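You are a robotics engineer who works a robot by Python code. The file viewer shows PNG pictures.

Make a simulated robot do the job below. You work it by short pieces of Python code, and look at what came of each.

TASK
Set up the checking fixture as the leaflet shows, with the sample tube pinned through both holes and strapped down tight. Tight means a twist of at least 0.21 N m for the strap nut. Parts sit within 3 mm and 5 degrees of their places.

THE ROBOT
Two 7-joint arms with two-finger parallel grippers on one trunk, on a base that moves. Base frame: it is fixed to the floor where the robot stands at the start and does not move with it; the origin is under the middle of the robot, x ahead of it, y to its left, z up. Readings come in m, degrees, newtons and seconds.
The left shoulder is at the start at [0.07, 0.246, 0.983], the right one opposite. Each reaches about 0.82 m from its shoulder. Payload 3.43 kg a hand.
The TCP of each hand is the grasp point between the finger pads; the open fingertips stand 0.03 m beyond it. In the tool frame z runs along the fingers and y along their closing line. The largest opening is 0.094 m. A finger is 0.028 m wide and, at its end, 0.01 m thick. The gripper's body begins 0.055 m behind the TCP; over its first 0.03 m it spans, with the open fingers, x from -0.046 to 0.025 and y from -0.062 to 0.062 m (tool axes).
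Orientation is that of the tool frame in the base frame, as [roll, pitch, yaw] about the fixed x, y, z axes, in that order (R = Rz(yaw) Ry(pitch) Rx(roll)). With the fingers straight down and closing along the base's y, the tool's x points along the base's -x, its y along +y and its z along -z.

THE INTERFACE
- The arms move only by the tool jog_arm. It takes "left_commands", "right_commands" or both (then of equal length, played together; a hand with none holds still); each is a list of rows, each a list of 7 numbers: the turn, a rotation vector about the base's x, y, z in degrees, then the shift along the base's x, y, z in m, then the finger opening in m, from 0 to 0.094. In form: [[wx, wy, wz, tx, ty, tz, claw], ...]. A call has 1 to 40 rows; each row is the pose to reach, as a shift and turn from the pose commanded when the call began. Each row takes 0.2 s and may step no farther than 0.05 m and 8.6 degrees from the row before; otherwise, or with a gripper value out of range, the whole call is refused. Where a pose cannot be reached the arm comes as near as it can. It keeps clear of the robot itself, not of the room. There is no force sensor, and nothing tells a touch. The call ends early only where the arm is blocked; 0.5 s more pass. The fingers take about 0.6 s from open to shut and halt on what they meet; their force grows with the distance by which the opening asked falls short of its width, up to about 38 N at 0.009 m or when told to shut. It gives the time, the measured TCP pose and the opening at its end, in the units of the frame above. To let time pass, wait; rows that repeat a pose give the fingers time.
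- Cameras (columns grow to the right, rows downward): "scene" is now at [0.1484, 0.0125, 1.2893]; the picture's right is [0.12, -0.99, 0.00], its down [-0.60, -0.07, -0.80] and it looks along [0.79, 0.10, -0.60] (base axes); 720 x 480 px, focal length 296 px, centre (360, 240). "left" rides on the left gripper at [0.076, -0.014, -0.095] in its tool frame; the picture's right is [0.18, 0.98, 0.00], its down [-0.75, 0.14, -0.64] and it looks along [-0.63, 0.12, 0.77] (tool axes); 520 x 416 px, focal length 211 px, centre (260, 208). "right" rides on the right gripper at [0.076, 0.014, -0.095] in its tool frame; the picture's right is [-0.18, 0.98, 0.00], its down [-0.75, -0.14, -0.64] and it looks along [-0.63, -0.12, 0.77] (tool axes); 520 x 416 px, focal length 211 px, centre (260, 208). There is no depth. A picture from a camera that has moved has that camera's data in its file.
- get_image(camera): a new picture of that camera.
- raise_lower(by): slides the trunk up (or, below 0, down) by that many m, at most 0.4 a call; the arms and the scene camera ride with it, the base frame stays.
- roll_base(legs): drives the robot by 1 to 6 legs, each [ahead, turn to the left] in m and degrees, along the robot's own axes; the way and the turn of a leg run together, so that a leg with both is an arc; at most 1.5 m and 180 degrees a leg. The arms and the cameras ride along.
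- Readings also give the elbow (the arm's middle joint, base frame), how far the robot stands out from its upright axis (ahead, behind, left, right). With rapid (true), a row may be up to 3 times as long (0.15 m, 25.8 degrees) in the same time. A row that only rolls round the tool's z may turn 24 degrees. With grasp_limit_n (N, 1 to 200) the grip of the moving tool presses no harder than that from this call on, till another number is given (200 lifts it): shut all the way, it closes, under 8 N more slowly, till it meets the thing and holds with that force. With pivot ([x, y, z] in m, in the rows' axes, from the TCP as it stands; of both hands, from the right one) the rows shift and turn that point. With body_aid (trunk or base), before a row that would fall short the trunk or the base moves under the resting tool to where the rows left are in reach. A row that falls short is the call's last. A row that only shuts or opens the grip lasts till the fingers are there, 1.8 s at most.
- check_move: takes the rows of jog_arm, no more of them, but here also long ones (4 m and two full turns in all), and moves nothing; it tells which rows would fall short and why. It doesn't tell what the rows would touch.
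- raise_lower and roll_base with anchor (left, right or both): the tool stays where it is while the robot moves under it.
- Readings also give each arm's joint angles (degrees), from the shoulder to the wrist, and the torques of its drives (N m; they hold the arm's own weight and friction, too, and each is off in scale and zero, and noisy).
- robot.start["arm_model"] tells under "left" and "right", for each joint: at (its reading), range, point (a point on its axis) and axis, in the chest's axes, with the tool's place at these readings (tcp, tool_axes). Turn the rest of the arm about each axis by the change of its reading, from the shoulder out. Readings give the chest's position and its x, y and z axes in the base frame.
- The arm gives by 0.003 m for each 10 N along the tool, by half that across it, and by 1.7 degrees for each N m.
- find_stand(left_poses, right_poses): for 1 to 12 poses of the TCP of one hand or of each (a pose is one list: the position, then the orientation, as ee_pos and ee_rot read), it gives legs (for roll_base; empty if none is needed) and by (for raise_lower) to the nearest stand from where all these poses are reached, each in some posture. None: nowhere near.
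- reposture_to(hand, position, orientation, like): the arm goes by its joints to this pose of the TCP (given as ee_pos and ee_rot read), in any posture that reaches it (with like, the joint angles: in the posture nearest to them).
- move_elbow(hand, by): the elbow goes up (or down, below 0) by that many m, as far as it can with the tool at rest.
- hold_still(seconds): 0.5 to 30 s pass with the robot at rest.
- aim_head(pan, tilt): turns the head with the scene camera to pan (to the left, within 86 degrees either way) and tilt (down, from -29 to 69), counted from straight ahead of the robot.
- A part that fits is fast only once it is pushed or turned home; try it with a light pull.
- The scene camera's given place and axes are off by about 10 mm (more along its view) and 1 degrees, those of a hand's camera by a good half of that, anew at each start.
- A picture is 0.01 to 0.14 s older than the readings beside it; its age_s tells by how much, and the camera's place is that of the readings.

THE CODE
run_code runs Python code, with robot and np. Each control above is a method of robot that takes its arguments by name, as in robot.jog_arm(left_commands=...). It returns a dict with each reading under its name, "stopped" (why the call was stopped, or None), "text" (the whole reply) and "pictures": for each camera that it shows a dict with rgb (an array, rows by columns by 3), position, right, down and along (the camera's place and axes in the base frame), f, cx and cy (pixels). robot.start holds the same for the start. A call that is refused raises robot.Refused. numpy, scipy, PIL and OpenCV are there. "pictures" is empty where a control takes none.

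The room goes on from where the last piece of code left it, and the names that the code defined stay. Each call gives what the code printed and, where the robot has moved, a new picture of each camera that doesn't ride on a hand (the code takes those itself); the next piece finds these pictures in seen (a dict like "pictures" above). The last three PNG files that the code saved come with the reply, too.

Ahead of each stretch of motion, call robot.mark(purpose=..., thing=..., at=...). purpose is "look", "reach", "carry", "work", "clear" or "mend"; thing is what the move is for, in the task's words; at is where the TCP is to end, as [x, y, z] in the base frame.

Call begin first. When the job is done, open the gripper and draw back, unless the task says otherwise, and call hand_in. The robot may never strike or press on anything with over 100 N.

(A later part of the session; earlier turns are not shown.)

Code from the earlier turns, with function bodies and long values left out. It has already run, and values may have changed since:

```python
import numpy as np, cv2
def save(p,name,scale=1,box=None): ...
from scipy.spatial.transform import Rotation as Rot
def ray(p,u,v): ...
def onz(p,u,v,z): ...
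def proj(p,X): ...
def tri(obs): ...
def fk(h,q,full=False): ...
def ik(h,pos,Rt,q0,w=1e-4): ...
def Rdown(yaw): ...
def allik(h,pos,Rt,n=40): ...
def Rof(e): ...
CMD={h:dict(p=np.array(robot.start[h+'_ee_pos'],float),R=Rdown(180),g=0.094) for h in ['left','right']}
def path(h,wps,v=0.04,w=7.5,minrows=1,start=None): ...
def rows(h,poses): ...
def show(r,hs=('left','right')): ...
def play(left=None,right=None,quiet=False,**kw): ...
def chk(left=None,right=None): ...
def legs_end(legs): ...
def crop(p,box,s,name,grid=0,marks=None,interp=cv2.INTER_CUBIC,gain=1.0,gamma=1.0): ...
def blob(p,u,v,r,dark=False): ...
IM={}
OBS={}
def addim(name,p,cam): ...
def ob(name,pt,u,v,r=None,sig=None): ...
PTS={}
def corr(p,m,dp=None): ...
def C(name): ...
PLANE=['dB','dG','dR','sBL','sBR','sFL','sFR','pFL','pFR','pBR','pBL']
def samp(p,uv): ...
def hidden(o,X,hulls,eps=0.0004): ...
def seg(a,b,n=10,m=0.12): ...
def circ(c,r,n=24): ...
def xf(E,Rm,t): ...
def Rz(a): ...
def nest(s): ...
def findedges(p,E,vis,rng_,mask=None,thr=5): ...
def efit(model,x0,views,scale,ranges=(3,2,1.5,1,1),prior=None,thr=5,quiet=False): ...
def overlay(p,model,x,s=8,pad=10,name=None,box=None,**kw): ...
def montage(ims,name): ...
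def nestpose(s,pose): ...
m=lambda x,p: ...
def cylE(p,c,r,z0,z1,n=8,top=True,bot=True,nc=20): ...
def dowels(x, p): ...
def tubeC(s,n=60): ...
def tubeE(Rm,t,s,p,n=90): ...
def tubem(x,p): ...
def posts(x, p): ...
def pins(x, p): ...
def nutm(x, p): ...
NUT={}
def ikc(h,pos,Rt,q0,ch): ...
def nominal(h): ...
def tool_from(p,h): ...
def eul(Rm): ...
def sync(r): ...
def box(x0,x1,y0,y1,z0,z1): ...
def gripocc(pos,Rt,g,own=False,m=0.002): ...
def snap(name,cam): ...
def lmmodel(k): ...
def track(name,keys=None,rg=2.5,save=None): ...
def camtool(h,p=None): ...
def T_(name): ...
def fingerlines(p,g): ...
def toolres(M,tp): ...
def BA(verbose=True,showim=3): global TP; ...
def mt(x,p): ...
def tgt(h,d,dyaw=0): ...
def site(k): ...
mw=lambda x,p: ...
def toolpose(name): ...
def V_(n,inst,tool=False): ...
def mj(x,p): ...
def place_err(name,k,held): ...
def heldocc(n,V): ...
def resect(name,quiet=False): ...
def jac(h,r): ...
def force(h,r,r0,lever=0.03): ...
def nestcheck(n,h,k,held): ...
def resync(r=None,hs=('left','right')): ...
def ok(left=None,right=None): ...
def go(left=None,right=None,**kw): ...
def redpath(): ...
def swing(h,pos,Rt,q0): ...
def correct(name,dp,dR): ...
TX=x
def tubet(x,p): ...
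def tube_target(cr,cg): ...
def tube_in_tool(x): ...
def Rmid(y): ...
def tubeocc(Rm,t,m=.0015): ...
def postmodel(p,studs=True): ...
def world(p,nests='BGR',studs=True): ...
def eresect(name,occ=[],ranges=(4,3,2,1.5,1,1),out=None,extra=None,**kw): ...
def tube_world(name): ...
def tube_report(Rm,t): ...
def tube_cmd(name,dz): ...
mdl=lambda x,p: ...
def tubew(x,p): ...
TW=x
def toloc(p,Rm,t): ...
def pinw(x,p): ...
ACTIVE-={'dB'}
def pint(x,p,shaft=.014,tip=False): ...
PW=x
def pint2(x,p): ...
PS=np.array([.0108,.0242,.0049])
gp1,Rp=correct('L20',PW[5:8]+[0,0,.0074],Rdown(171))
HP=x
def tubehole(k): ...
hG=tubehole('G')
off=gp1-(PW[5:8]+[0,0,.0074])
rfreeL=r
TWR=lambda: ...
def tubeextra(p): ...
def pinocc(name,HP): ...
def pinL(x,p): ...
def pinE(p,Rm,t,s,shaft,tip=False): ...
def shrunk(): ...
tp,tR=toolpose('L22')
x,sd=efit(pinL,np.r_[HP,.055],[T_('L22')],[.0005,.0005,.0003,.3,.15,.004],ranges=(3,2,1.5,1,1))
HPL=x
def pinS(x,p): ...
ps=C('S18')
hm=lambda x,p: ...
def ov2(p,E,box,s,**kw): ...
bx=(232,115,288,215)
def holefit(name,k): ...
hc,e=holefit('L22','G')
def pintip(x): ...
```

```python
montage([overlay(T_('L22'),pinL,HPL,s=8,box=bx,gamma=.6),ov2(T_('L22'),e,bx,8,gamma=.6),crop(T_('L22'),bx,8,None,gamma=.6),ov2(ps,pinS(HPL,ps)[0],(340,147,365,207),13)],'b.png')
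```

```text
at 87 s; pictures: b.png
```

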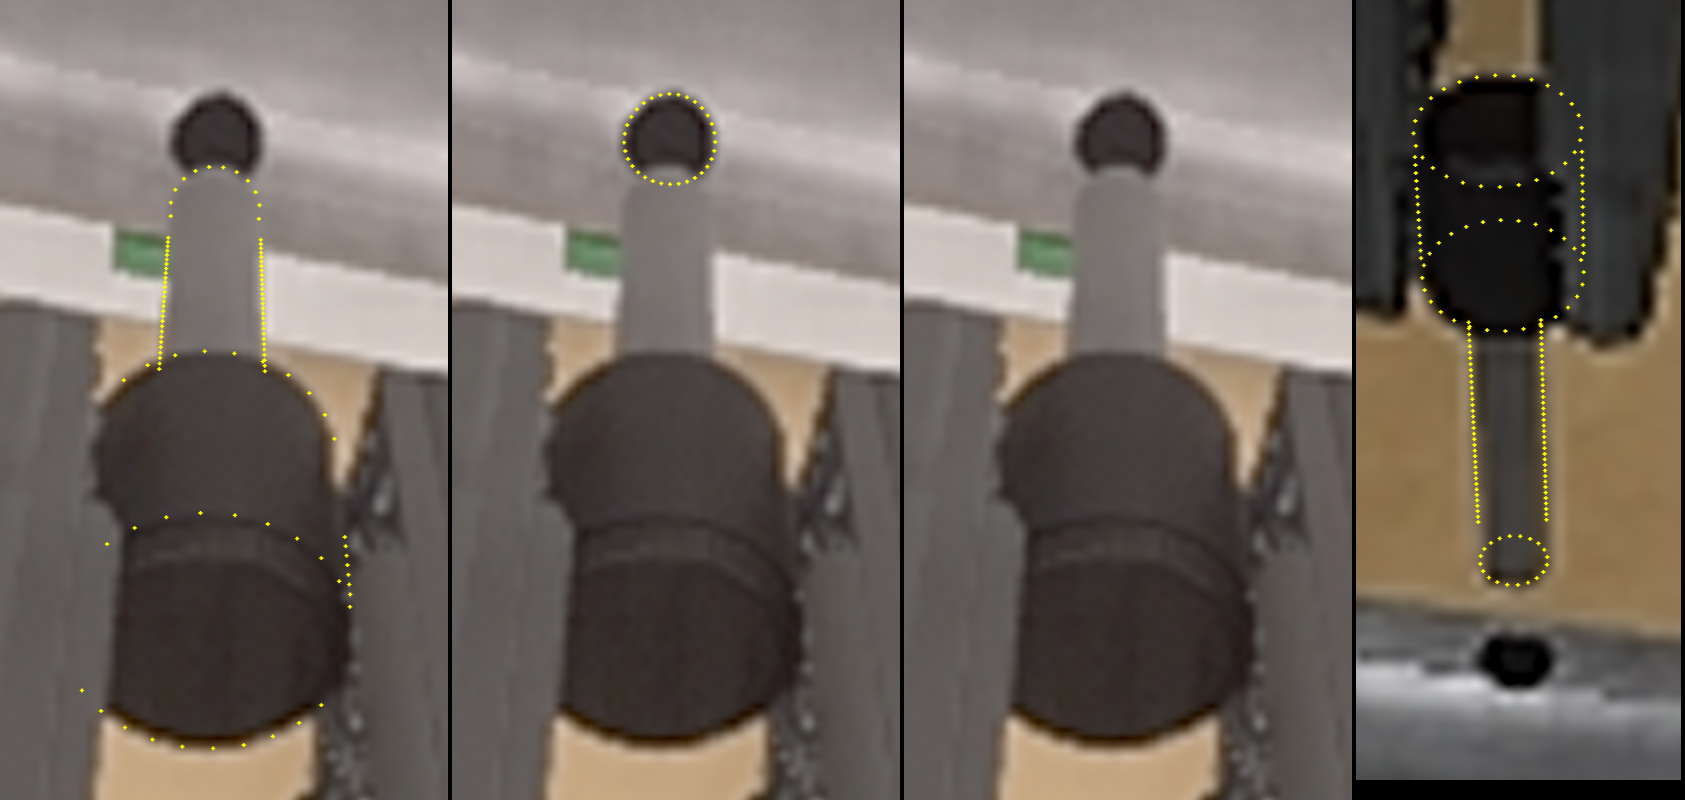

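```python
def insert(h,p0,Rm,depths,r0,lever,v=.006,fmax=5):
    for dz,vv in depths:
        r=go(**{h:path(h,[(p0-[0,0,dz],Rm,None,vv)])},quiet=True)
        e=(np.array(r[h+'_ee_pos'])-CMD[h]['p'])*1e3;print('depth %.1f err'%(dz*1e3),e.round(1),end=' ');F=force(h,r,r0,lever)
        if F[2]>fmax: break
    return r,dz,F
c=CMD['left'];p0=c['p']+c['R']@[-.00045,.0004,0]
robot.mark(purpose='work',thing='pin',at=(p0-[0,0,.074]).tolist())
pl=path('left',[(p0-[0,0,.012],None,None,.008),(p0-[0,0,.0255],None,None,.004)]);r=go(pl);F=force('left',r,rfreeL,.085)
if F[2]<5: r,dz,F=insert('left',p0,c['R'],[(.0635,.006),(.076,.004)],rfreeL,.06)
p=snap('L23','left');save(p,'a.png',2)
x,sd=efit(pint,HPL[:5],[T_('L23')],[.003,.001,.003,.2,.2],ranges=(3,2,1.5,1,1));print(x[:3]*1e3,x[3:])
eresect('L23',shrunk()+pinocc('L23',HP),extra=tubeextra);tp,tR=toolpose('L23');print(tp,eul(tR),tR.T@(hG-tp)*1e3)
```

```text
t 88.8 stopped None chest [0.2887, 0.0572, 1.1126]
left [0.8201, 0.0795, 1.0221] [179.8, -0.3, 171.1] g 0.0205 err [ 2.8 -1.1 -0.4] [0.1 0.4 0. ] 
  q [131.6, 22.5, 51.7, 90.3, -24.2, -89.2, 75.3] tq [12.32, 0.21, 8.6, -4.88, -0.14, 0.03, 0.02]
force on hand [-0.3 -0.3 -0.9] moment [-0.01 -0.01 -0.02]
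depth 63.5 err [ 2.5  0.2 -1.1] force on hand [-0.2 -0.1  0.1] moment [-0.01  0.01  0.02]
depth 76.0 err [ 2.7 -0.2  3.3] force on hand [-0.4  1.2  7.5] moment [-0.01  0.01  0.02]
edges [30] med px 0.09
[ 1.1221 -0.2759  5.8585] [-0.3224  0.0352]
edges [392] med px 0.21
L23 [ 0.7  0.3 -0.9] [-0.02 -0.25 -0.01] sd [0.12 0.13 0.08]
[0.8184 0.0794 0.9758] [179.9141   0.0394 170.883 ] [-0.1346  0.5704 34.2654]
at 92 s; pictures: scene, a.png
```

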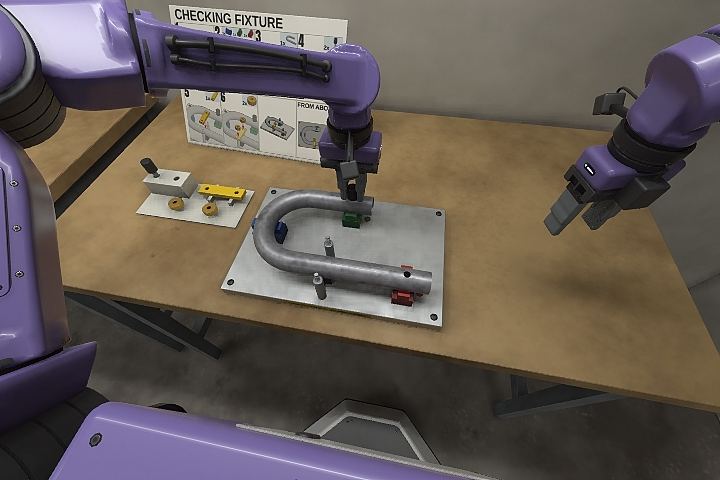

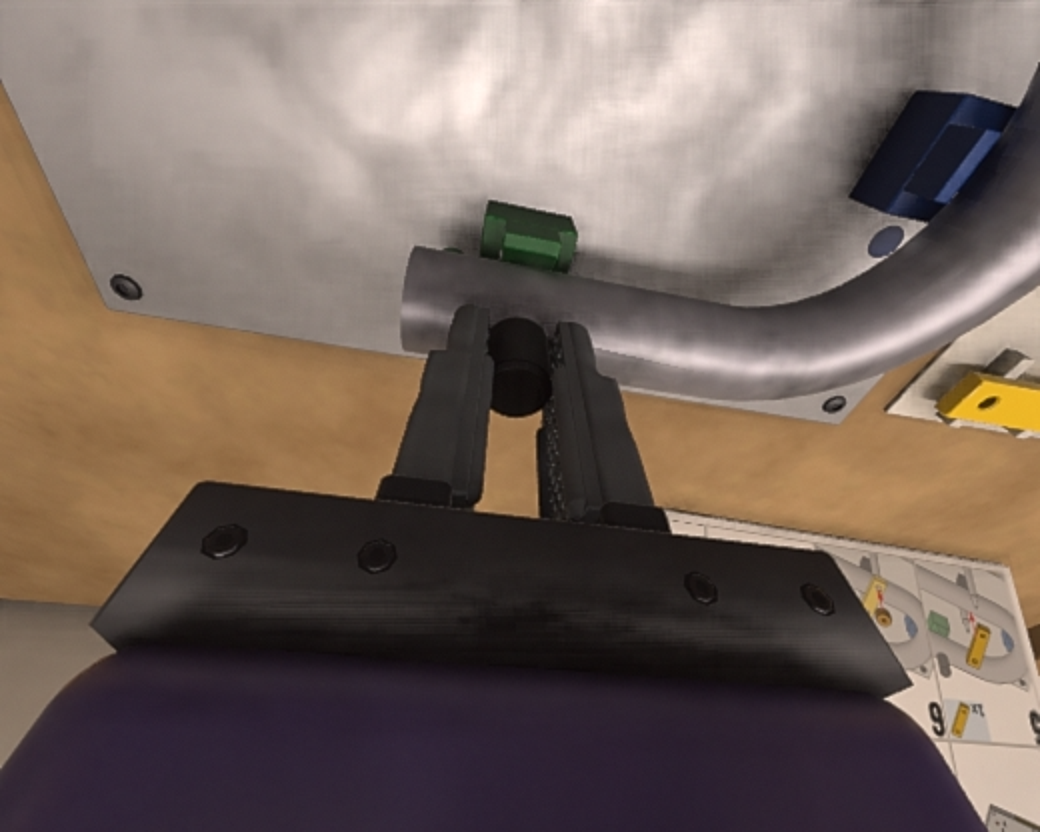

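```python
c=CMD['left'];s0_=c['p']+[0,0,.003]
pl=[(s0_,c['R'],0.0)]+[(s0_,c['R'],.036)]*3
pl+=path('left',[(s0_+[0,0,.038],None,None,.02)],start=pl[-1])
robot.mark(purpose='clear',thing='pin',at=pl[-1][0].tolist());r=go(pl,quiet=True)
pin2=PW[0:3].copy();h2=pin2+off+[0,0,.04]
pl=path('left',[((.84,.2,1.03),None,None),(h2+[-.012,-.05,.018],None,None),(h2,Rp,None,.02)])
robot.mark(purpose='reach',thing='second pin',at=(pin2+[0,0,.007]).tolist());r=go(pl)
snap('L24','left');track('L24',['n1','n2','st1','st2','sBL']);resect('L24')
tp,tR=toolpose('L24');z0=(tR.T@(pin2-tp));print(tp,eul(tR),z0*1e3)
x,sd=efit(pint2,[*z0,.0108,.0242],[T_('L24')],[.004,.004,.00001,.0003,.001],ranges=(3,2,1.5,1,1));print(x*1e3);HP=x
overlay(T_('L24'),pint2,x,s=5,box=(200,100,330,230),name='a.png',gamma=.7)
```

```text
t 97.1 stopped None chest [0.2895, 0.0581, 1.1136]
left [0.9137, 0.5303, 0.9882] [179.7, 0.1, 171.2] g 0.0353 err [ 0.4 -1.2  1.7] [0.1 0.  0.1] 
  q [125.4, 59.0, 41.5, 58.2, -34.3, -102.8, 22.9] tq [11.05, -6.93, 8.38, -2.31, -0.11, 0.06, 0.0]
L24 n1[-2.1, -0.1] n2[-3.1, -0.2] st1[-1.8, 0.0] st2[-2.0, 0.6]
L24 4 pts rms 0.22 [ 1.3 -0.4  0.4] [-0.1  -0.05  0.15]
[0.9142 0.5314 0.9874] [179.7294   0.1663 170.9255] [-0.804  -0.1668 41.4694]
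edges [69] med px 0.11
[-0.7124 -0.422  41.4694 10.8696 24.6186]
at 97 s; pictures: scene, a.png
```

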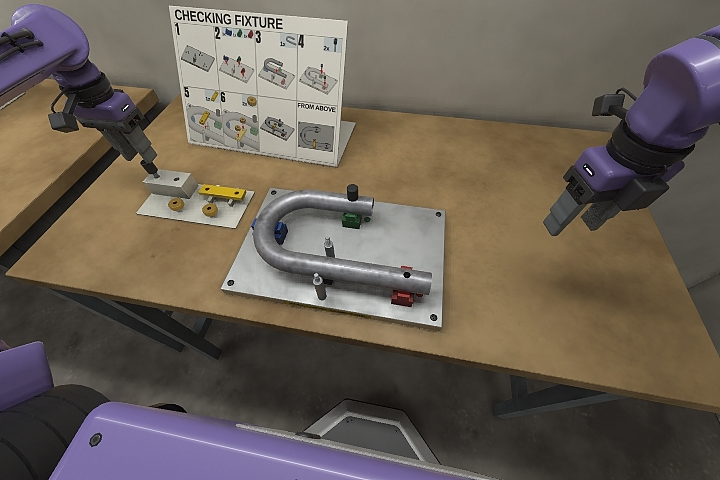

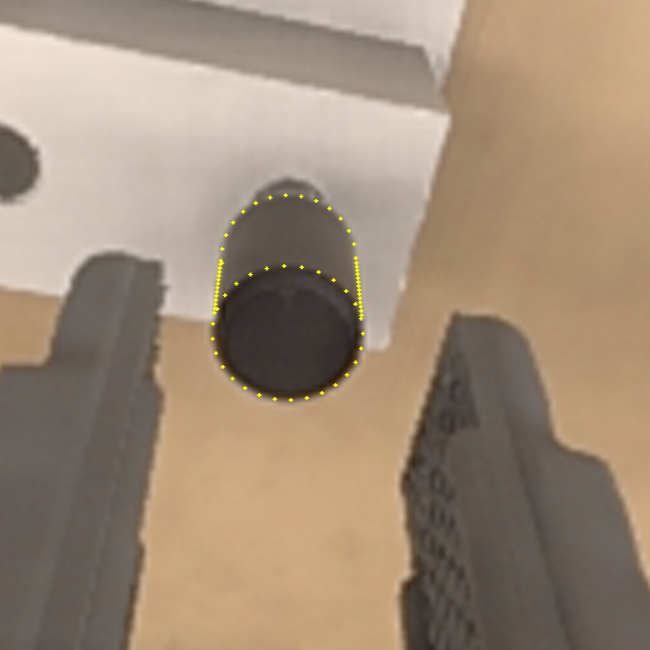

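```python
tp,tR=toolpose('L24');kn=tp+tR@HP[:3]
gp2,Rp=correct('L24',kn+[0,0,.0074],Rdown(171));print((gp2-CMD['left']['p'])*1e3)
pl=path('left',[(gp2,Rp,None)],v=.011);pl+=[(gp2,Rp,.036),(gp2,Rp,0.0),(gp2,Rp,0.0)]
robot.mark(purpose='reach',thing='second pin',at=gp2.tolist())
r=go(pl);assert abs(r['left_grip_width']-.0206)<.002
hR=tubehole('R');hv=hR+[-.0005,0,.106]
pl=path('left',[(gp2+[0,0,.012],None,None,.008),(gp2+[0,0,.052],None,None,.016),(gp2+[-.03,-.06,.105],None,None,.03),((.73,.13,1.072),None,None,.04),(hv+[.015,.03,.012],None,None,.036),(hv,None,None,.016)])
robot.mark(purpose='carry',thing='second pin',at=(hR+[0,0,.034]).tolist())
r=go(pl);rfreeL=r
p=snap('L25','left');snap('R25','right')
HP=np.array([0,0,.0072,0,0])
eresect('L25',shrunk()+pinocc('L25',HP),extra=tubeextra,out='a.png');tp,tR=toolpose('L25');print(tp,eul(tR),tR.T@(hR-tp)*1e3)
x,sd=efit(pinL,np.r_[HP,.0545],[T_('L25')],[.0005,.0005,.0003,.3,.15,.001],ranges=(3,2,1.5,1,1));print(x[:3]*1e3,x[3:]);HPL=x
hc,e=holefit('L25','R');print('tip',pintip(HPL)*1e3)
montage([overlay(T_('L25'),pinL,HPL,s=8,box=bx,gamma=.6),ov2(T_('L25'),e,bx,8,gamma=.6),crop(IM['R25'],(0,150,100,260),7,None)],'b.png')
```

```text
[  0.7867  -0.3547 -34.0687]
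t 99.0 stopped None chest [0.2897, 0.0583, 1.1136]
left [0.9148, 0.5313, 0.9522] [-179.9, 0.0, 171.1] g 0.0205 err [ 0.7  0.1 -0.2] [-0.  -0.  -0.1] 
  q [122.0, 59.3, 40.8, 58.8, -35.6, -97.4, 20.3] tq [11.91, -6.36, 8.79, -2.61, -0.02, -0.04, 0.01]
t 104.3 stopped None chest [0.2896, 0.0584, 1.114]
left [0.6544, -0.0143, 1.0476] [-179.8, 0.0, 171.1] g 0.0204 err [ 3.2 -0.2  0.1] [-0.1 -0.  -0.1] 
  q [144.6, 12.2, 60.9, 108.0, -16.5, -80.4, 93.9] tq [8.96, 3.85, 6.74, -4.56, -0.01, 0.04, -0.03]
edges [749] med px 0.20
L25 [-0.8  0.7 -0.3] [ 0.18 -0.02  0.07] sd [0.17 0.18 0.11]
[ 0.6537 -0.0146  1.0464] [-179.665    -0.2799  171.0033] [  1.5763   0.7527 104.9264]
edges [93] med px 0.11
[ 1.0907 -0.2627  5.1853] [-0.384  -0.018   0.0544]
edges [23] med px 0.10
hole in tool [  1.5848   0.6092 104.9264]
tip [ 1.066   0.2643 83.8164]
at 104 s; pictures: scene, a.png, b.png
```

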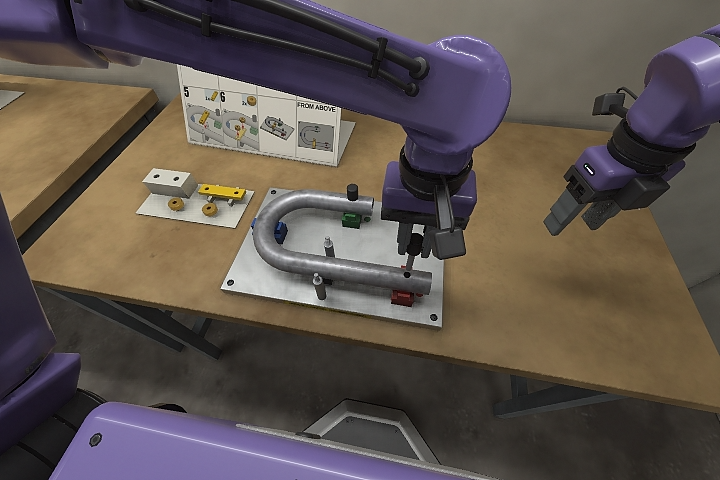

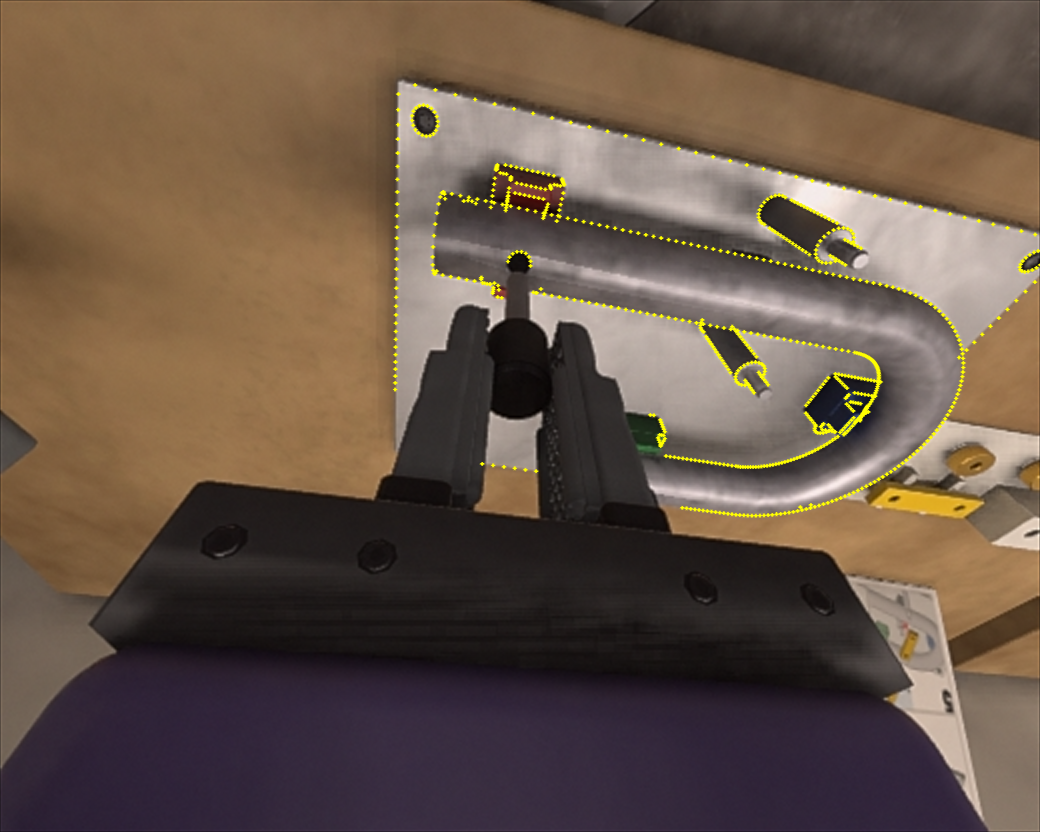

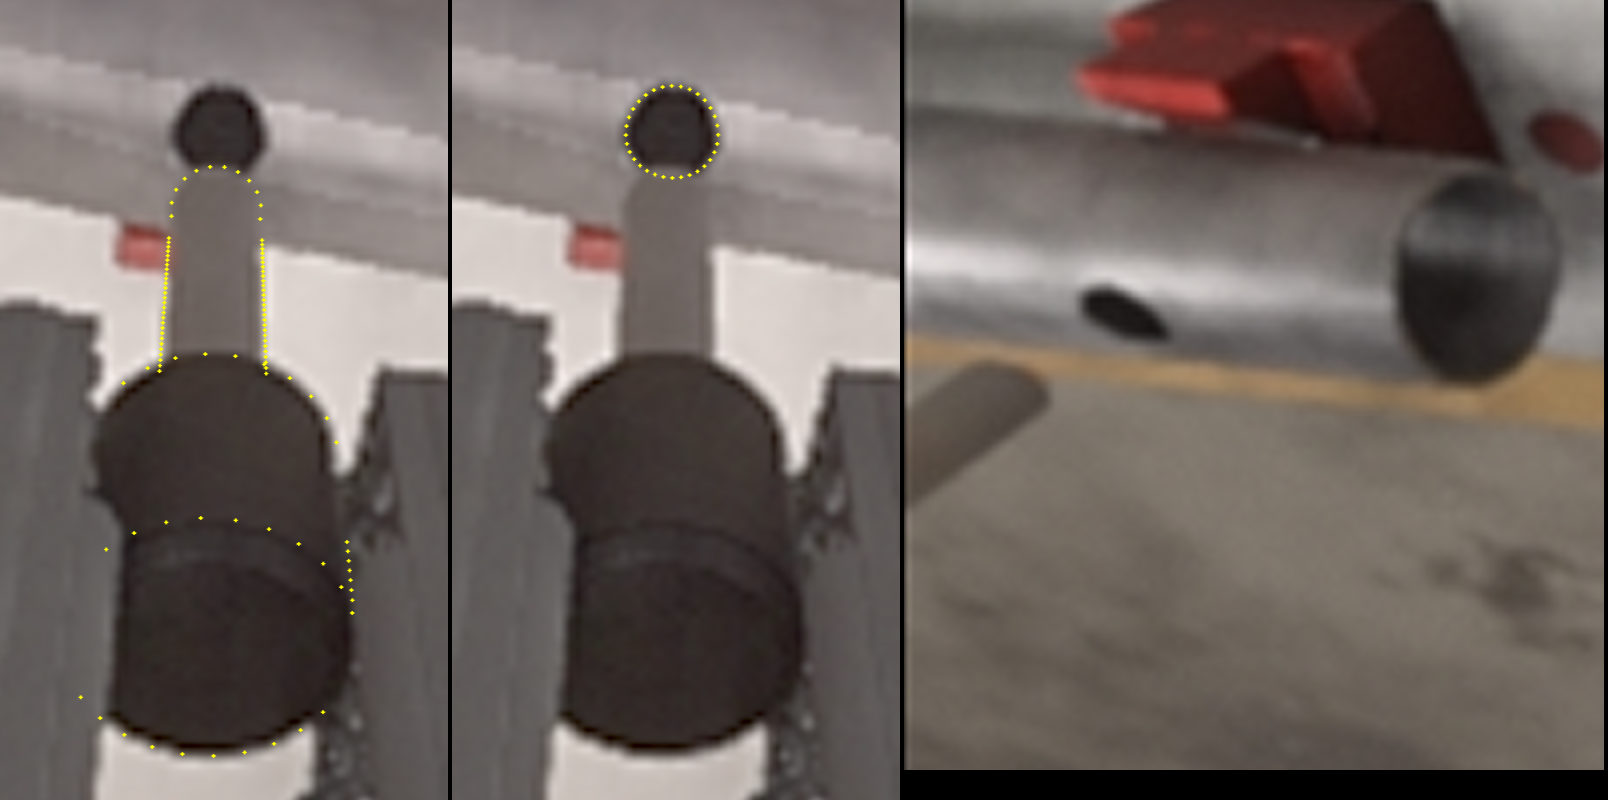

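```python
hw=tp+tR@hc;dR=Rdown(171);p0,Rn=correct('L25',hw-dR@[.0003,.0002,.105],dR);print((p0-CMD['left']['p'])*1e3)
robot.mark(purpose='work',thing='second pin',at=(p0-[0,0,.072]).tolist())
pl=path('left',[(p0-[0,0,.012],Rn,None,.008),(p0-[0,0,.0255],None,None,.004)]);r=go(pl);F=force('left',r,rfreeL,.085)
if F[2]<5: r,dz,F=insert('left',p0,Rn,[(.0625,.006),(.0745,.004)],rfreeL,.06)
p=snap('L26','left')
x,sd=efit(pint,HPL[:5],[T_('L26')],[.003,.001,.003,.2,.2],ranges=(3,2,1.5,1,1));print(x[:3]*1e3,x[3:])
eresect('L26',shrunk()+pinocc('L26',HP),extra=tubeextra,out='a.png');tp,tR=toolpose('L26');print(tp,eul(tR),tR.T@(hR-tp)*1e3)
```

```text
[-1.8073  0.0792  0.0808]
t 105.7 stopped None chest [0.2896, 0.0582, 1.1135]
left [0.6528, -0.0149, 1.0227] [179.6, 0.3, 171.1] g 0.0204 err [ 3.4 -0.8  0.6] [ 0.1 -0.1 -0.1] 
  q [142.7, 11.1, 60.0, 109.7, -20.4, -76.9, 94.7] tq [8.83, 3.35, 6.84, -4.46, -0.03, 0.05, 0.03]
force on hand [-0.   0.1  0.5] moment [-0.01  0.01 -0.03]
depth 62.5 err [ 1.2  0.5 -2.2] force on hand [0.2 0.4 0.3] moment [-0.    0.01  0.01]
depth 74.5 err [ 2.1 -0.   1.5] force on hand [-0.1  0.6  3.8] moment [ 0.01  0.03 -0.03]
edges [34] med px 0.07
[ 1.7182 -0.4418  4.2387] [-0.3785 -0.0081]
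edges [514] med px 0.20
L26 [0.  0.5 1.2] [ 0.25 -0.11  0.06] sd [0.15 0.15 0.1 ]
[ 0.6512 -0.0149  0.9736] [179.8195   0.2058 170.9748] [-0.2249  0.7193 32.1378]
at 108 s; pictures: scene, a.png
```

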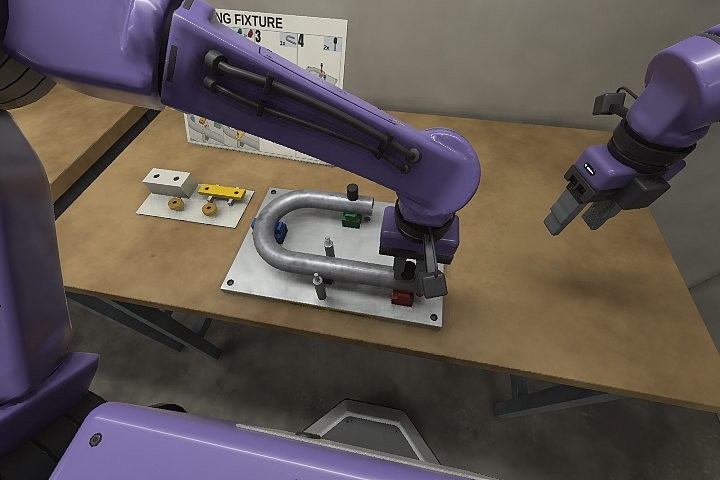

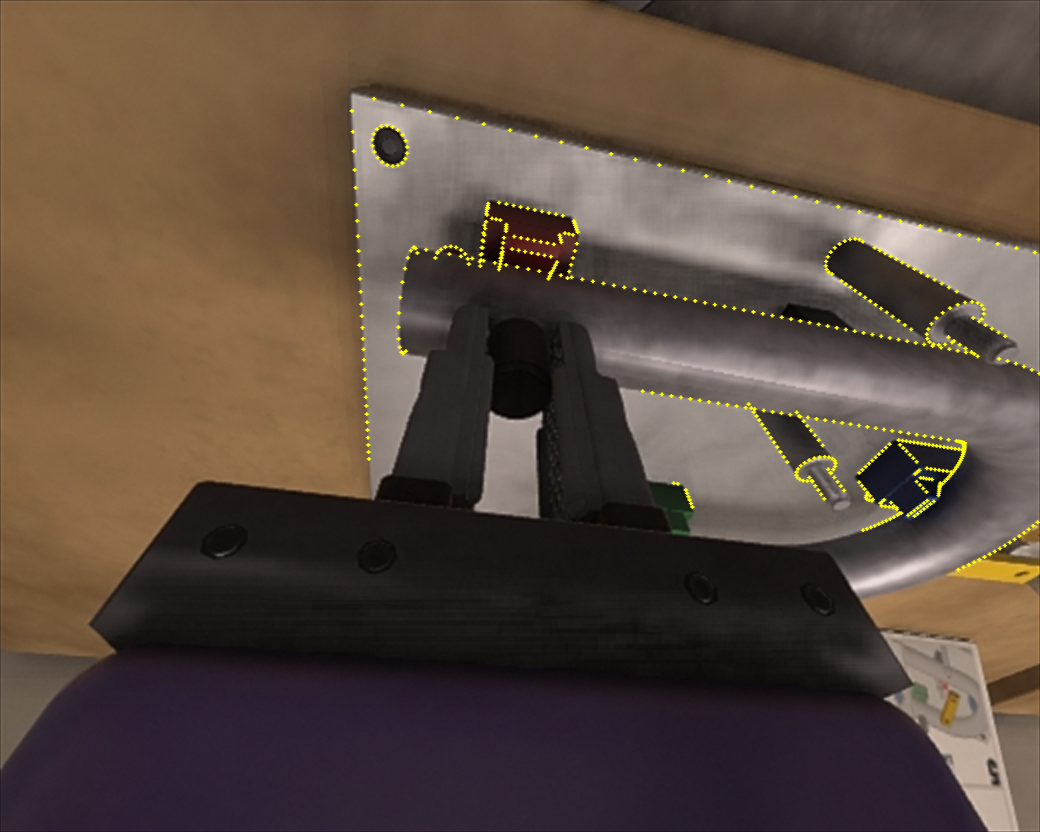

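```python
def strapE(s):
    Lh,Wh,H,hs,rh=s;E=[]  # origin: centre of the top face, z up
    for z in (0,-H):
        for sg in (1,-1): E+=[seg((-Lh,sg*Wh,z),(Lh,sg*Wh,z),30,.04),seg((sg*Lh,-Wh,z),(sg*Lh,Wh,z),10,.12)]
    for sg in (1,-1): E.append(circ((sg*hs,0,0),rh,24))
    return np.vstack(E),[box(-Lh,Lh,-Wh,Wh,-H,0)]
def strapw(x,p):
    E,V=strapE(x[4:]);Rm=Rz(x[3]);return xf(E,Rm,x[:3]),[v@Rm.T+x[:3] for v in V]
for n in ['L22','L23','L25','L26']: OBS[n]={}
BA(['st1','st2','n1','n2','P1','P2'],0)
ZP=np.mean([PTS[k][2] for k in PLANE if k in PTS]);print(ZP)
c0=(PTS['st1']+PTS['st2'])/2;print(np.linalg.norm(PTS['st1']-PTS['st2']),np.linalg.norm(PTS['P1']-PTS['P2']))
vs=[C(n) for n in ['L2','L18','L20','L24','S2','S14']]
x,sd=efit(strapw,np.r_[c0,80.8,.052,.014,.007,.036,.0045],vs,[.002,.002,.002,2,.003,.002,.002,.001,.001],ranges=(4,3,2,1.5,1,1));SX=x;print(x[:4],x[4:]*1e3)
montage([overlay(vs[1],strapw,x,s=8),overlay(vs[4],strapw,x,s=10)],'a.png')
o=[]
for k in ['n1','n2']:
    vs=[C(n) for n in ['L2','L4','L18','L20','L24','S2','S14']]
    x,sd=efit(nutm,np.r_[PTS[k][:2],.015,PTS[k][2]-.01,PTS[k][2],.004],vs,[.002,.002,.002,.004,.002,.001],ranges=(3,2,1.5,1,1));NUT[k]=x;print(k,x)
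    o+=[overlay(vs[3],nutm,x,s=8)]
p=C('L22');u=proj(p,PTS['n2']).astype(int)
o+=[crop(p,(u[0]-28,u[1]-25,u[0]+20,u[1]+25),9,None)]
p=C('L14');u=proj(p,PTS['P1']).astype(int)
o+=[crop(p,(u[0]-25,u[1]-20,u[0]+32,u[1]+28),10,None)]
montage(o,'b.png')
```

```text
scene [-0.2  7.3 19.7] [-0.43 -0.75  0.17] sd [0.7 1.  0.8] [0.09 0.06 0.05]
left [0.8 0.8 2.4] [-0.23  0.15  0.01] sd [0.2 0.5 0.7] [0.09 0.06 0.05]
right [ 5.  -3.7  2.9] [0.71 0.21 0.67] sd [0.2 0.5 0.7] [0.08 0.06 0.05]
tool [ 24.3 -64.9  39.4  21.7  13.4   1.1  29.2] rms 0.59
n1 [0.8568 0.4796 0.8806] [0.4 0.3 0.9]
n2 [0.8412 0.3977 0.8808] [0.3 0.3 0.9]
st1 [0.8943 0.4166 0.8854] [0.4 0.3 0.9]
st2 [0.8826 0.3456 0.8855] [0.3 0.3 0.9]
P1 [0.6391 0.1302 0.9417] [0.4 0.4 1. ]
P2 [0.7102 0.1183 0.9415] [0.5 0.4 1.1]
0.8803448049564784
0.07197688304393912 0.07210747170120357
edges [206, 206, 207, 207, 202, 207] med px 0.20
[ 0.8885  0.381   0.8856 80.7788] [51.87   12.8002 -0.1406 36.0024  4.4756]
edges [82, 74, 81, 79, 74, 77, 79] med px 0.20
n1 [0.8568 0.4797 0.0142 0.8687 0.8808 0.0046]
edges [82, 0, 79, 72, 61, 80, 83] med px 0.20
n2 [0.8411 0.3979 0.0141 0.8683 0.881  0.0047]
at 108 s; pictures: a.png, b.png
```

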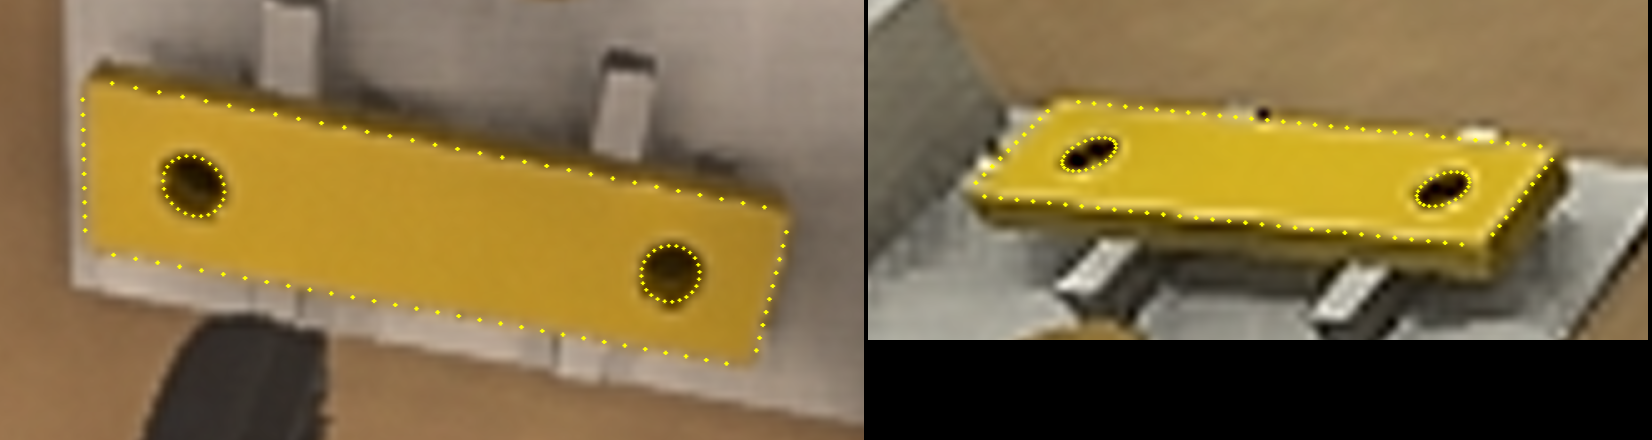

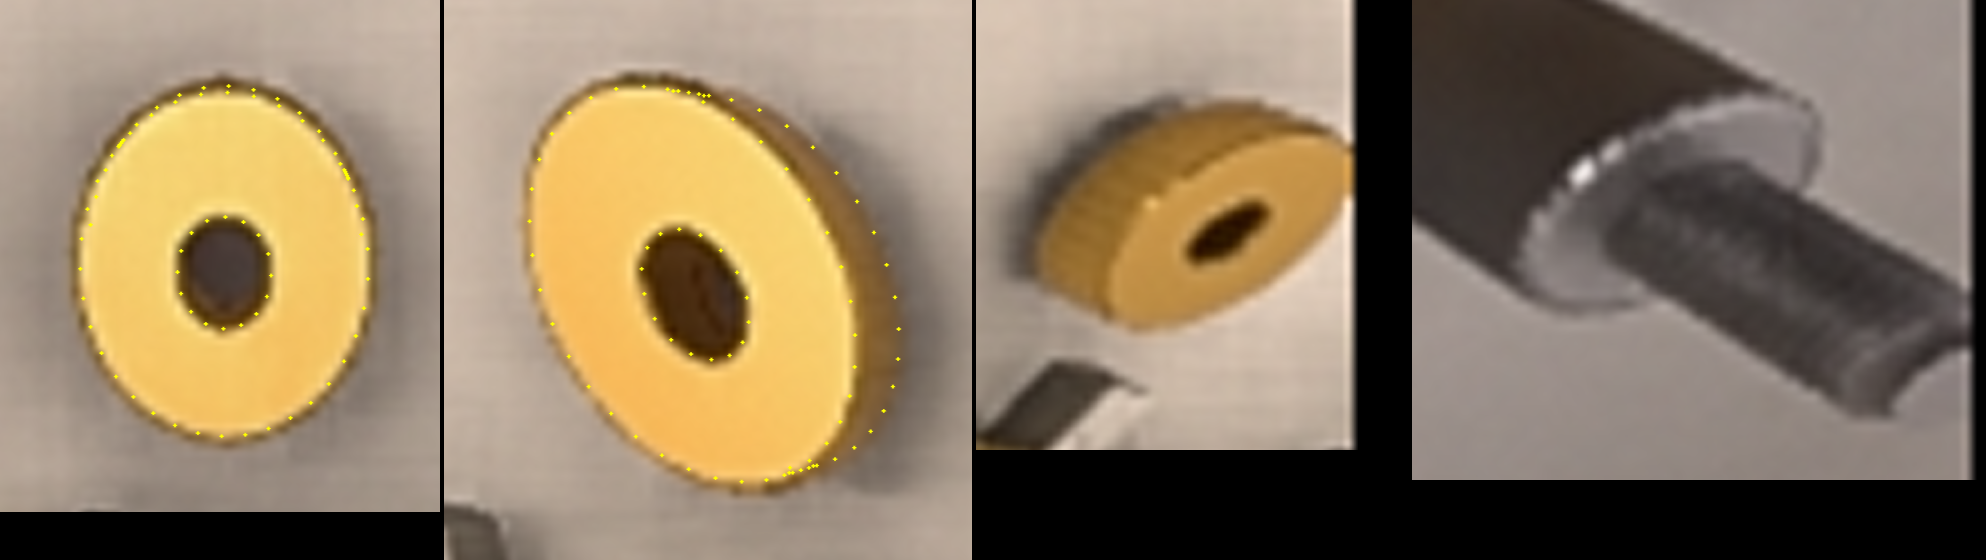

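```python
vs=[C(n) for n in ['L2','L18','L20','L22','L23','S2','S1']]
for n in ['L22','L23']: track(n,['sBR','sBL','st1','st2','n2']);resect(n,True)
vs=[C(n) for n in ['L18','L20','L22','S2']]
for H0 in (.006,.008):
    x,sd=efit(strapw,np.r_[SX[:4],.052,.013,H0,.036,.0045],vs,[.0005,.0005,.0005,.3,.001,.001,.001,.001,.001],ranges=(1,1,.8));print(x[:4],x[4:]*1e3)
SX=x
montage([overlay(vs[2],strapw,x,s=8),overlay(vs[3],strapw,x,s=10)],'a.png')
o=[]
for n in ['L14','L25','R6']:
    if n=='L25': eresect('L25',shrunk()+pinocc('L25',HP),extra=tubeextra)
    p=C(n);k='P2';c=PTS[k];u=proj(p,c+[0,0,.008]).astype(int)
    E=np.vstack([circ(np.r_[c[:2],ZP+.0613],.008,40),circ(np.r_[c[:2],ZP+.0785],.004,24)])
    o.append(ov2(p,E,(u[0]-22,u[1]-22,u[0]+22,u[1]+22),12))
montage(o,'b.png')
```

```text
L22 n2[-0.6, 0.3] sBL[-0.2, 0.1] sBR[-0.6, -0.3] st1[-0.6, 0.2] st2[-0.7, 0.3]
L23 sBL[-0.4, 0.1] sBR[-1.4, -0.6] st2[-1.1, 0.2]
edges [141, 152, 161, 157] med px 0.20
[ 0.8885  0.3811  0.8857 80.7796] [51.8699 12.804   8.7231 36.0031  4.5091]
edges [141, 152, 161, 157] med px 0.19
[ 0.8885  0.3811  0.8857 80.7831] [51.8709 12.8056  8.7307 35.9996  4.5122]
edges [752] med px 0.20
L25 [-1.   0.8 -0.2] [0.21 0.01 0.07] sd [0.17 0.19 0.11]
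at 108 s; pictures: a.png, b.png
```

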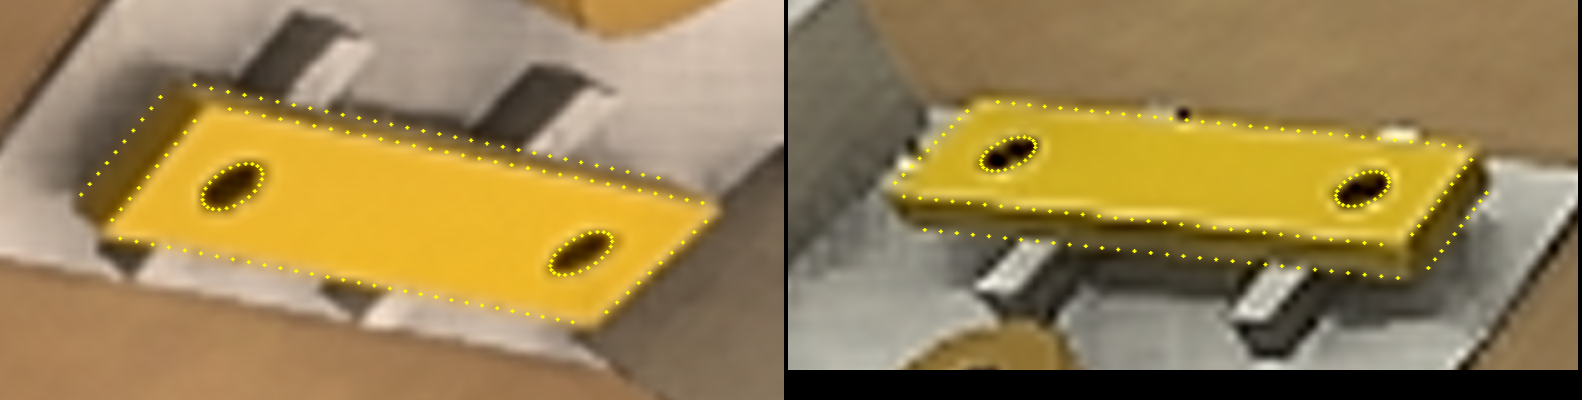

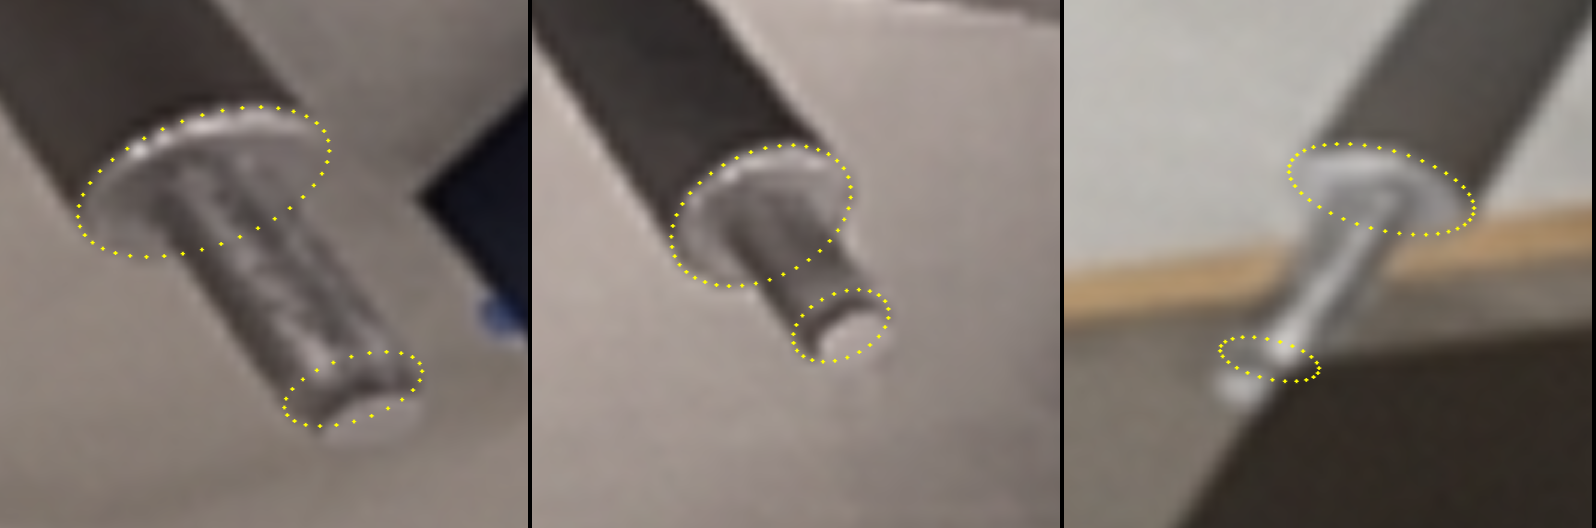

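```python
SS=SX[4:].copy();SS[2]=.0085
c=CMD['left'];s0_=c['p']+[0,0,.002]
pl=[(s0_,c['R'],0.0)]+[(s0_,c['R'],.036)]*3
pl+=path('left',[(s0_+[0,0,.04],None,None,.02)],start=pl[-1])
robot.mark(purpose='clear',thing='second pin',at=pl[-1][0].tolist());r=go(pl,quiet=True)
hs=SX[:3]+[-.001,0,.05]
pl=path('left',[((.71,.09,1.03),Rdown(195),None),((.83,.29,1.02),Rdown(240),None),(hs+[-.005,-.01,.03],Rdown(260.8),None),(hs,None,None,.016)])
robot.mark(purpose='reach',thing='strap',at=(SX[:3]+[0,0,.021]).tolist());r=go(pl)
p=snap('L27','left');track('L27',['n1','n2','st1','st2']);resect('L27')
def strapt(x,p):
    E,V=strapE(SS);Rm=Rot.from_rotvec(np.radians([x[4],x[5],x[3]])).as_matrix()@np.diag([1,-1,-1]);return xf(E,Rm,x[:3]),[v@Rm.T+x[:3] for v in V]
x,sd=efit(strapt,[0,0,.05,0,0,0],[T_('L27')],[.004,.004,.003,2,.15,.15],ranges=(4,3,2,1.5,1,1));print(x[:3]*1e3,x[3:]);HS=x
tp,tR=toolpose('L27');print(tp,eul(tR),tR.T@(SX[:3]-tp)*1e3)
overlay(T_('L27'),strapt,x,s=4,box=(150,60,370,270),name='a.png')
```

```text
t 113.6 stopped None chest [0.2886, 0.0574, 1.1121]
left [0.8902, 0.3808, 0.9348] [-180.0, -0.1, -99.2] g 0.0359 err [ 2.7 -0.3 -0.9] [-0.1  0.   0. ] 
  q [139.6, 40.6, 12.9, 84.9, -24.7, -73.1, 117.1] tq [12.18, -5.06, 6.88, -3.9, -0.01, 0.08, 0.0]
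L27 st1[-0.1, -0.4] st2[0.1, -2.0]
L27 2 pts rms 0.07 [0.  0.3 2.1] [-0.    0.    0.01]
edges [160] med px 0.20
[-1.5709  2.1505 50.2465] [-0.1615 -0.0693 -1.076 ]
[0.8899 0.3803 0.9333] [-179.9031   -0.2893  -99.248 ] [-0.7629  1.6498 47.6182]
at 114 s; pictures: scene, a.png
```

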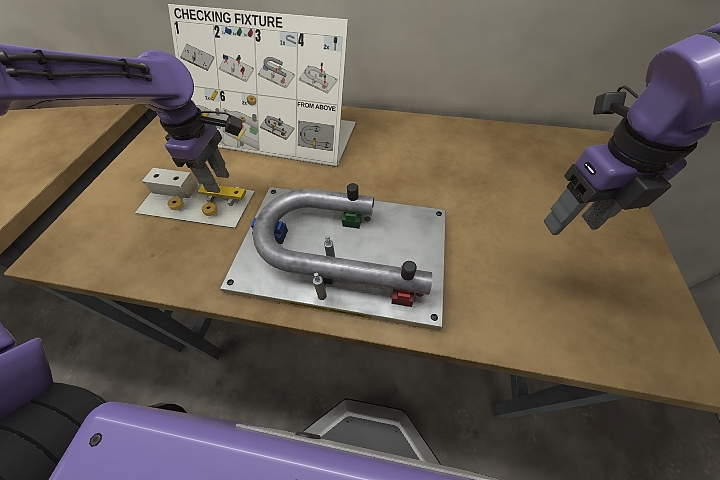

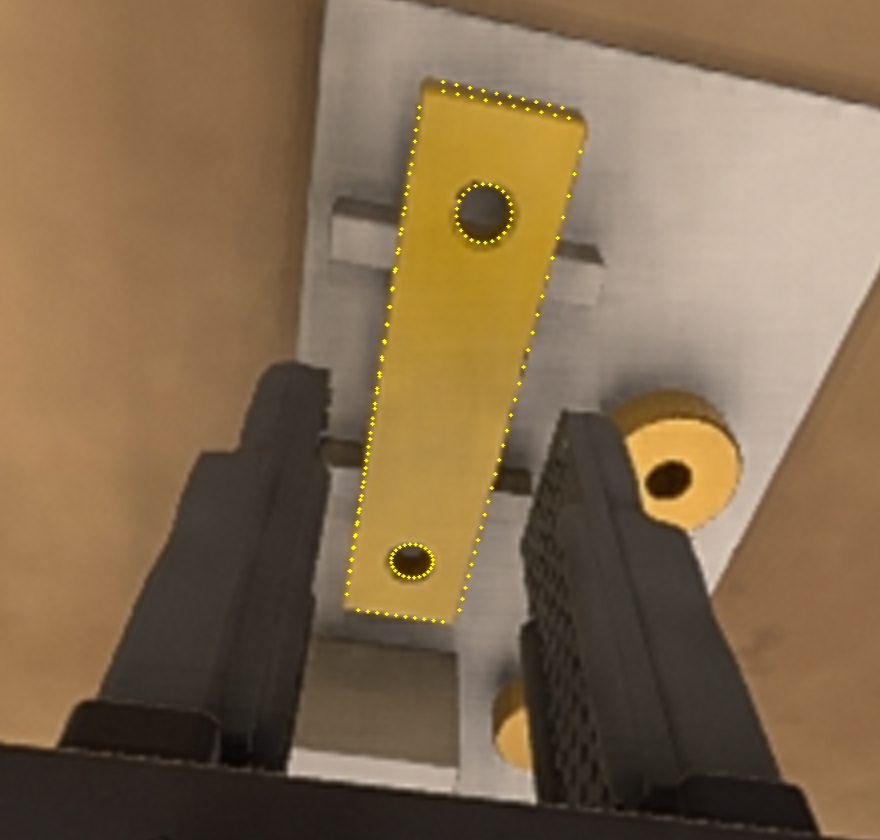

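```python
gs,Rs=tgt('left',[-.0011,.0019,.0282],0.1)
pl=path('left',[(gs+[0,0,.014],Rs,None,.008),(gs,None,None,.006)]);pl+=[(gs,Rs,.036),(gs,Rs,0.0),(gs,Rs,0.0)]
robot.mark(purpose='reach',thing='strap',at=gs.tolist())
r=go(pl);assert .022<r['left_grip_width']<.028
snap('L28','left')
x,sd=efit(strapt,[0,0,.021,0,0,0],[T_('L28')],[.004,.004,.003,2,.05,.05],ranges=(4,3,2,1.5,1,1));print(x[:3]*1e3,x[3:]);HS=x
overlay(T_('L28'),strapt,x,s=4,box=(170,50,350,270),name='a.png')
ACTIVE-={'st1','st2'}
cP=(PTS['P1']+PTS['P2'])/2;aP=np.degrees(np.arctan2(*(PTS['P2']-PTS['P1'])[1::-1]));print(cP,aP)
hv=np.r_[cP[:2]+[-.0015,0],ZP+.0805+.029+.014]
pl=path('left',[(gs+[0,0,.03],None,None,.012),(gs+[-.02,-.02,.10],Rdown(250),None,.028),((.77,.25,1.012),Rdown(210),None,.03),(hv+[.012,.015,.006],Rdown(aP+182),None,.03),(hv,Rdown(aP+180),None,.01)])
robot.mark(purpose='carry',thing='strap',at=[*cP[:2].tolist(),ZP+.0613+.03])
r=go(pl);rfreeL=r
p=snap('L29','left');save(p,'b.png',2);snap('S19','scene');
```

```text
t 115.7 stopped None chest [0.2884, 0.0572, 1.1122]
left [0.8878, 0.3824, 0.9067] [-180.0, -0.1, -99.2] g 0.0253 err [ 2.  -0.  -0.8] [-0.1  0.  -0.1] 
  q [136.6, 40.7, 12.2, 85.3, -26.5, -68.6, 115.6] tq [11.83, -5.03, 6.99, -4.0, 0.01, -0.01, -0.04]
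edges [105] med px 0.18
[ 0.2152  0.1417 21.0307] [-0.1424 -0.0032 -0.7071]
[0.6746 0.1242 0.9416] -9.443001619141445
t 119.8 stopped None chest [0.2899, 0.0586, 1.1127]
left [0.6732, 0.1247, 1.0024] [179.8, 0.0, 170.4] g 0.0253 err [ 0.1  0.5 -1.4] [ 0.2 -0.  -0.2] 
  q [150.5, 34.4, 45.2, 127.1, -29.3, -76.1, 84.4] tq [8.46, -0.48, 7.85, -3.98, -0.04, 0.06, -0.01]
at 120 s; pictures: scene, a.png, b.png
```

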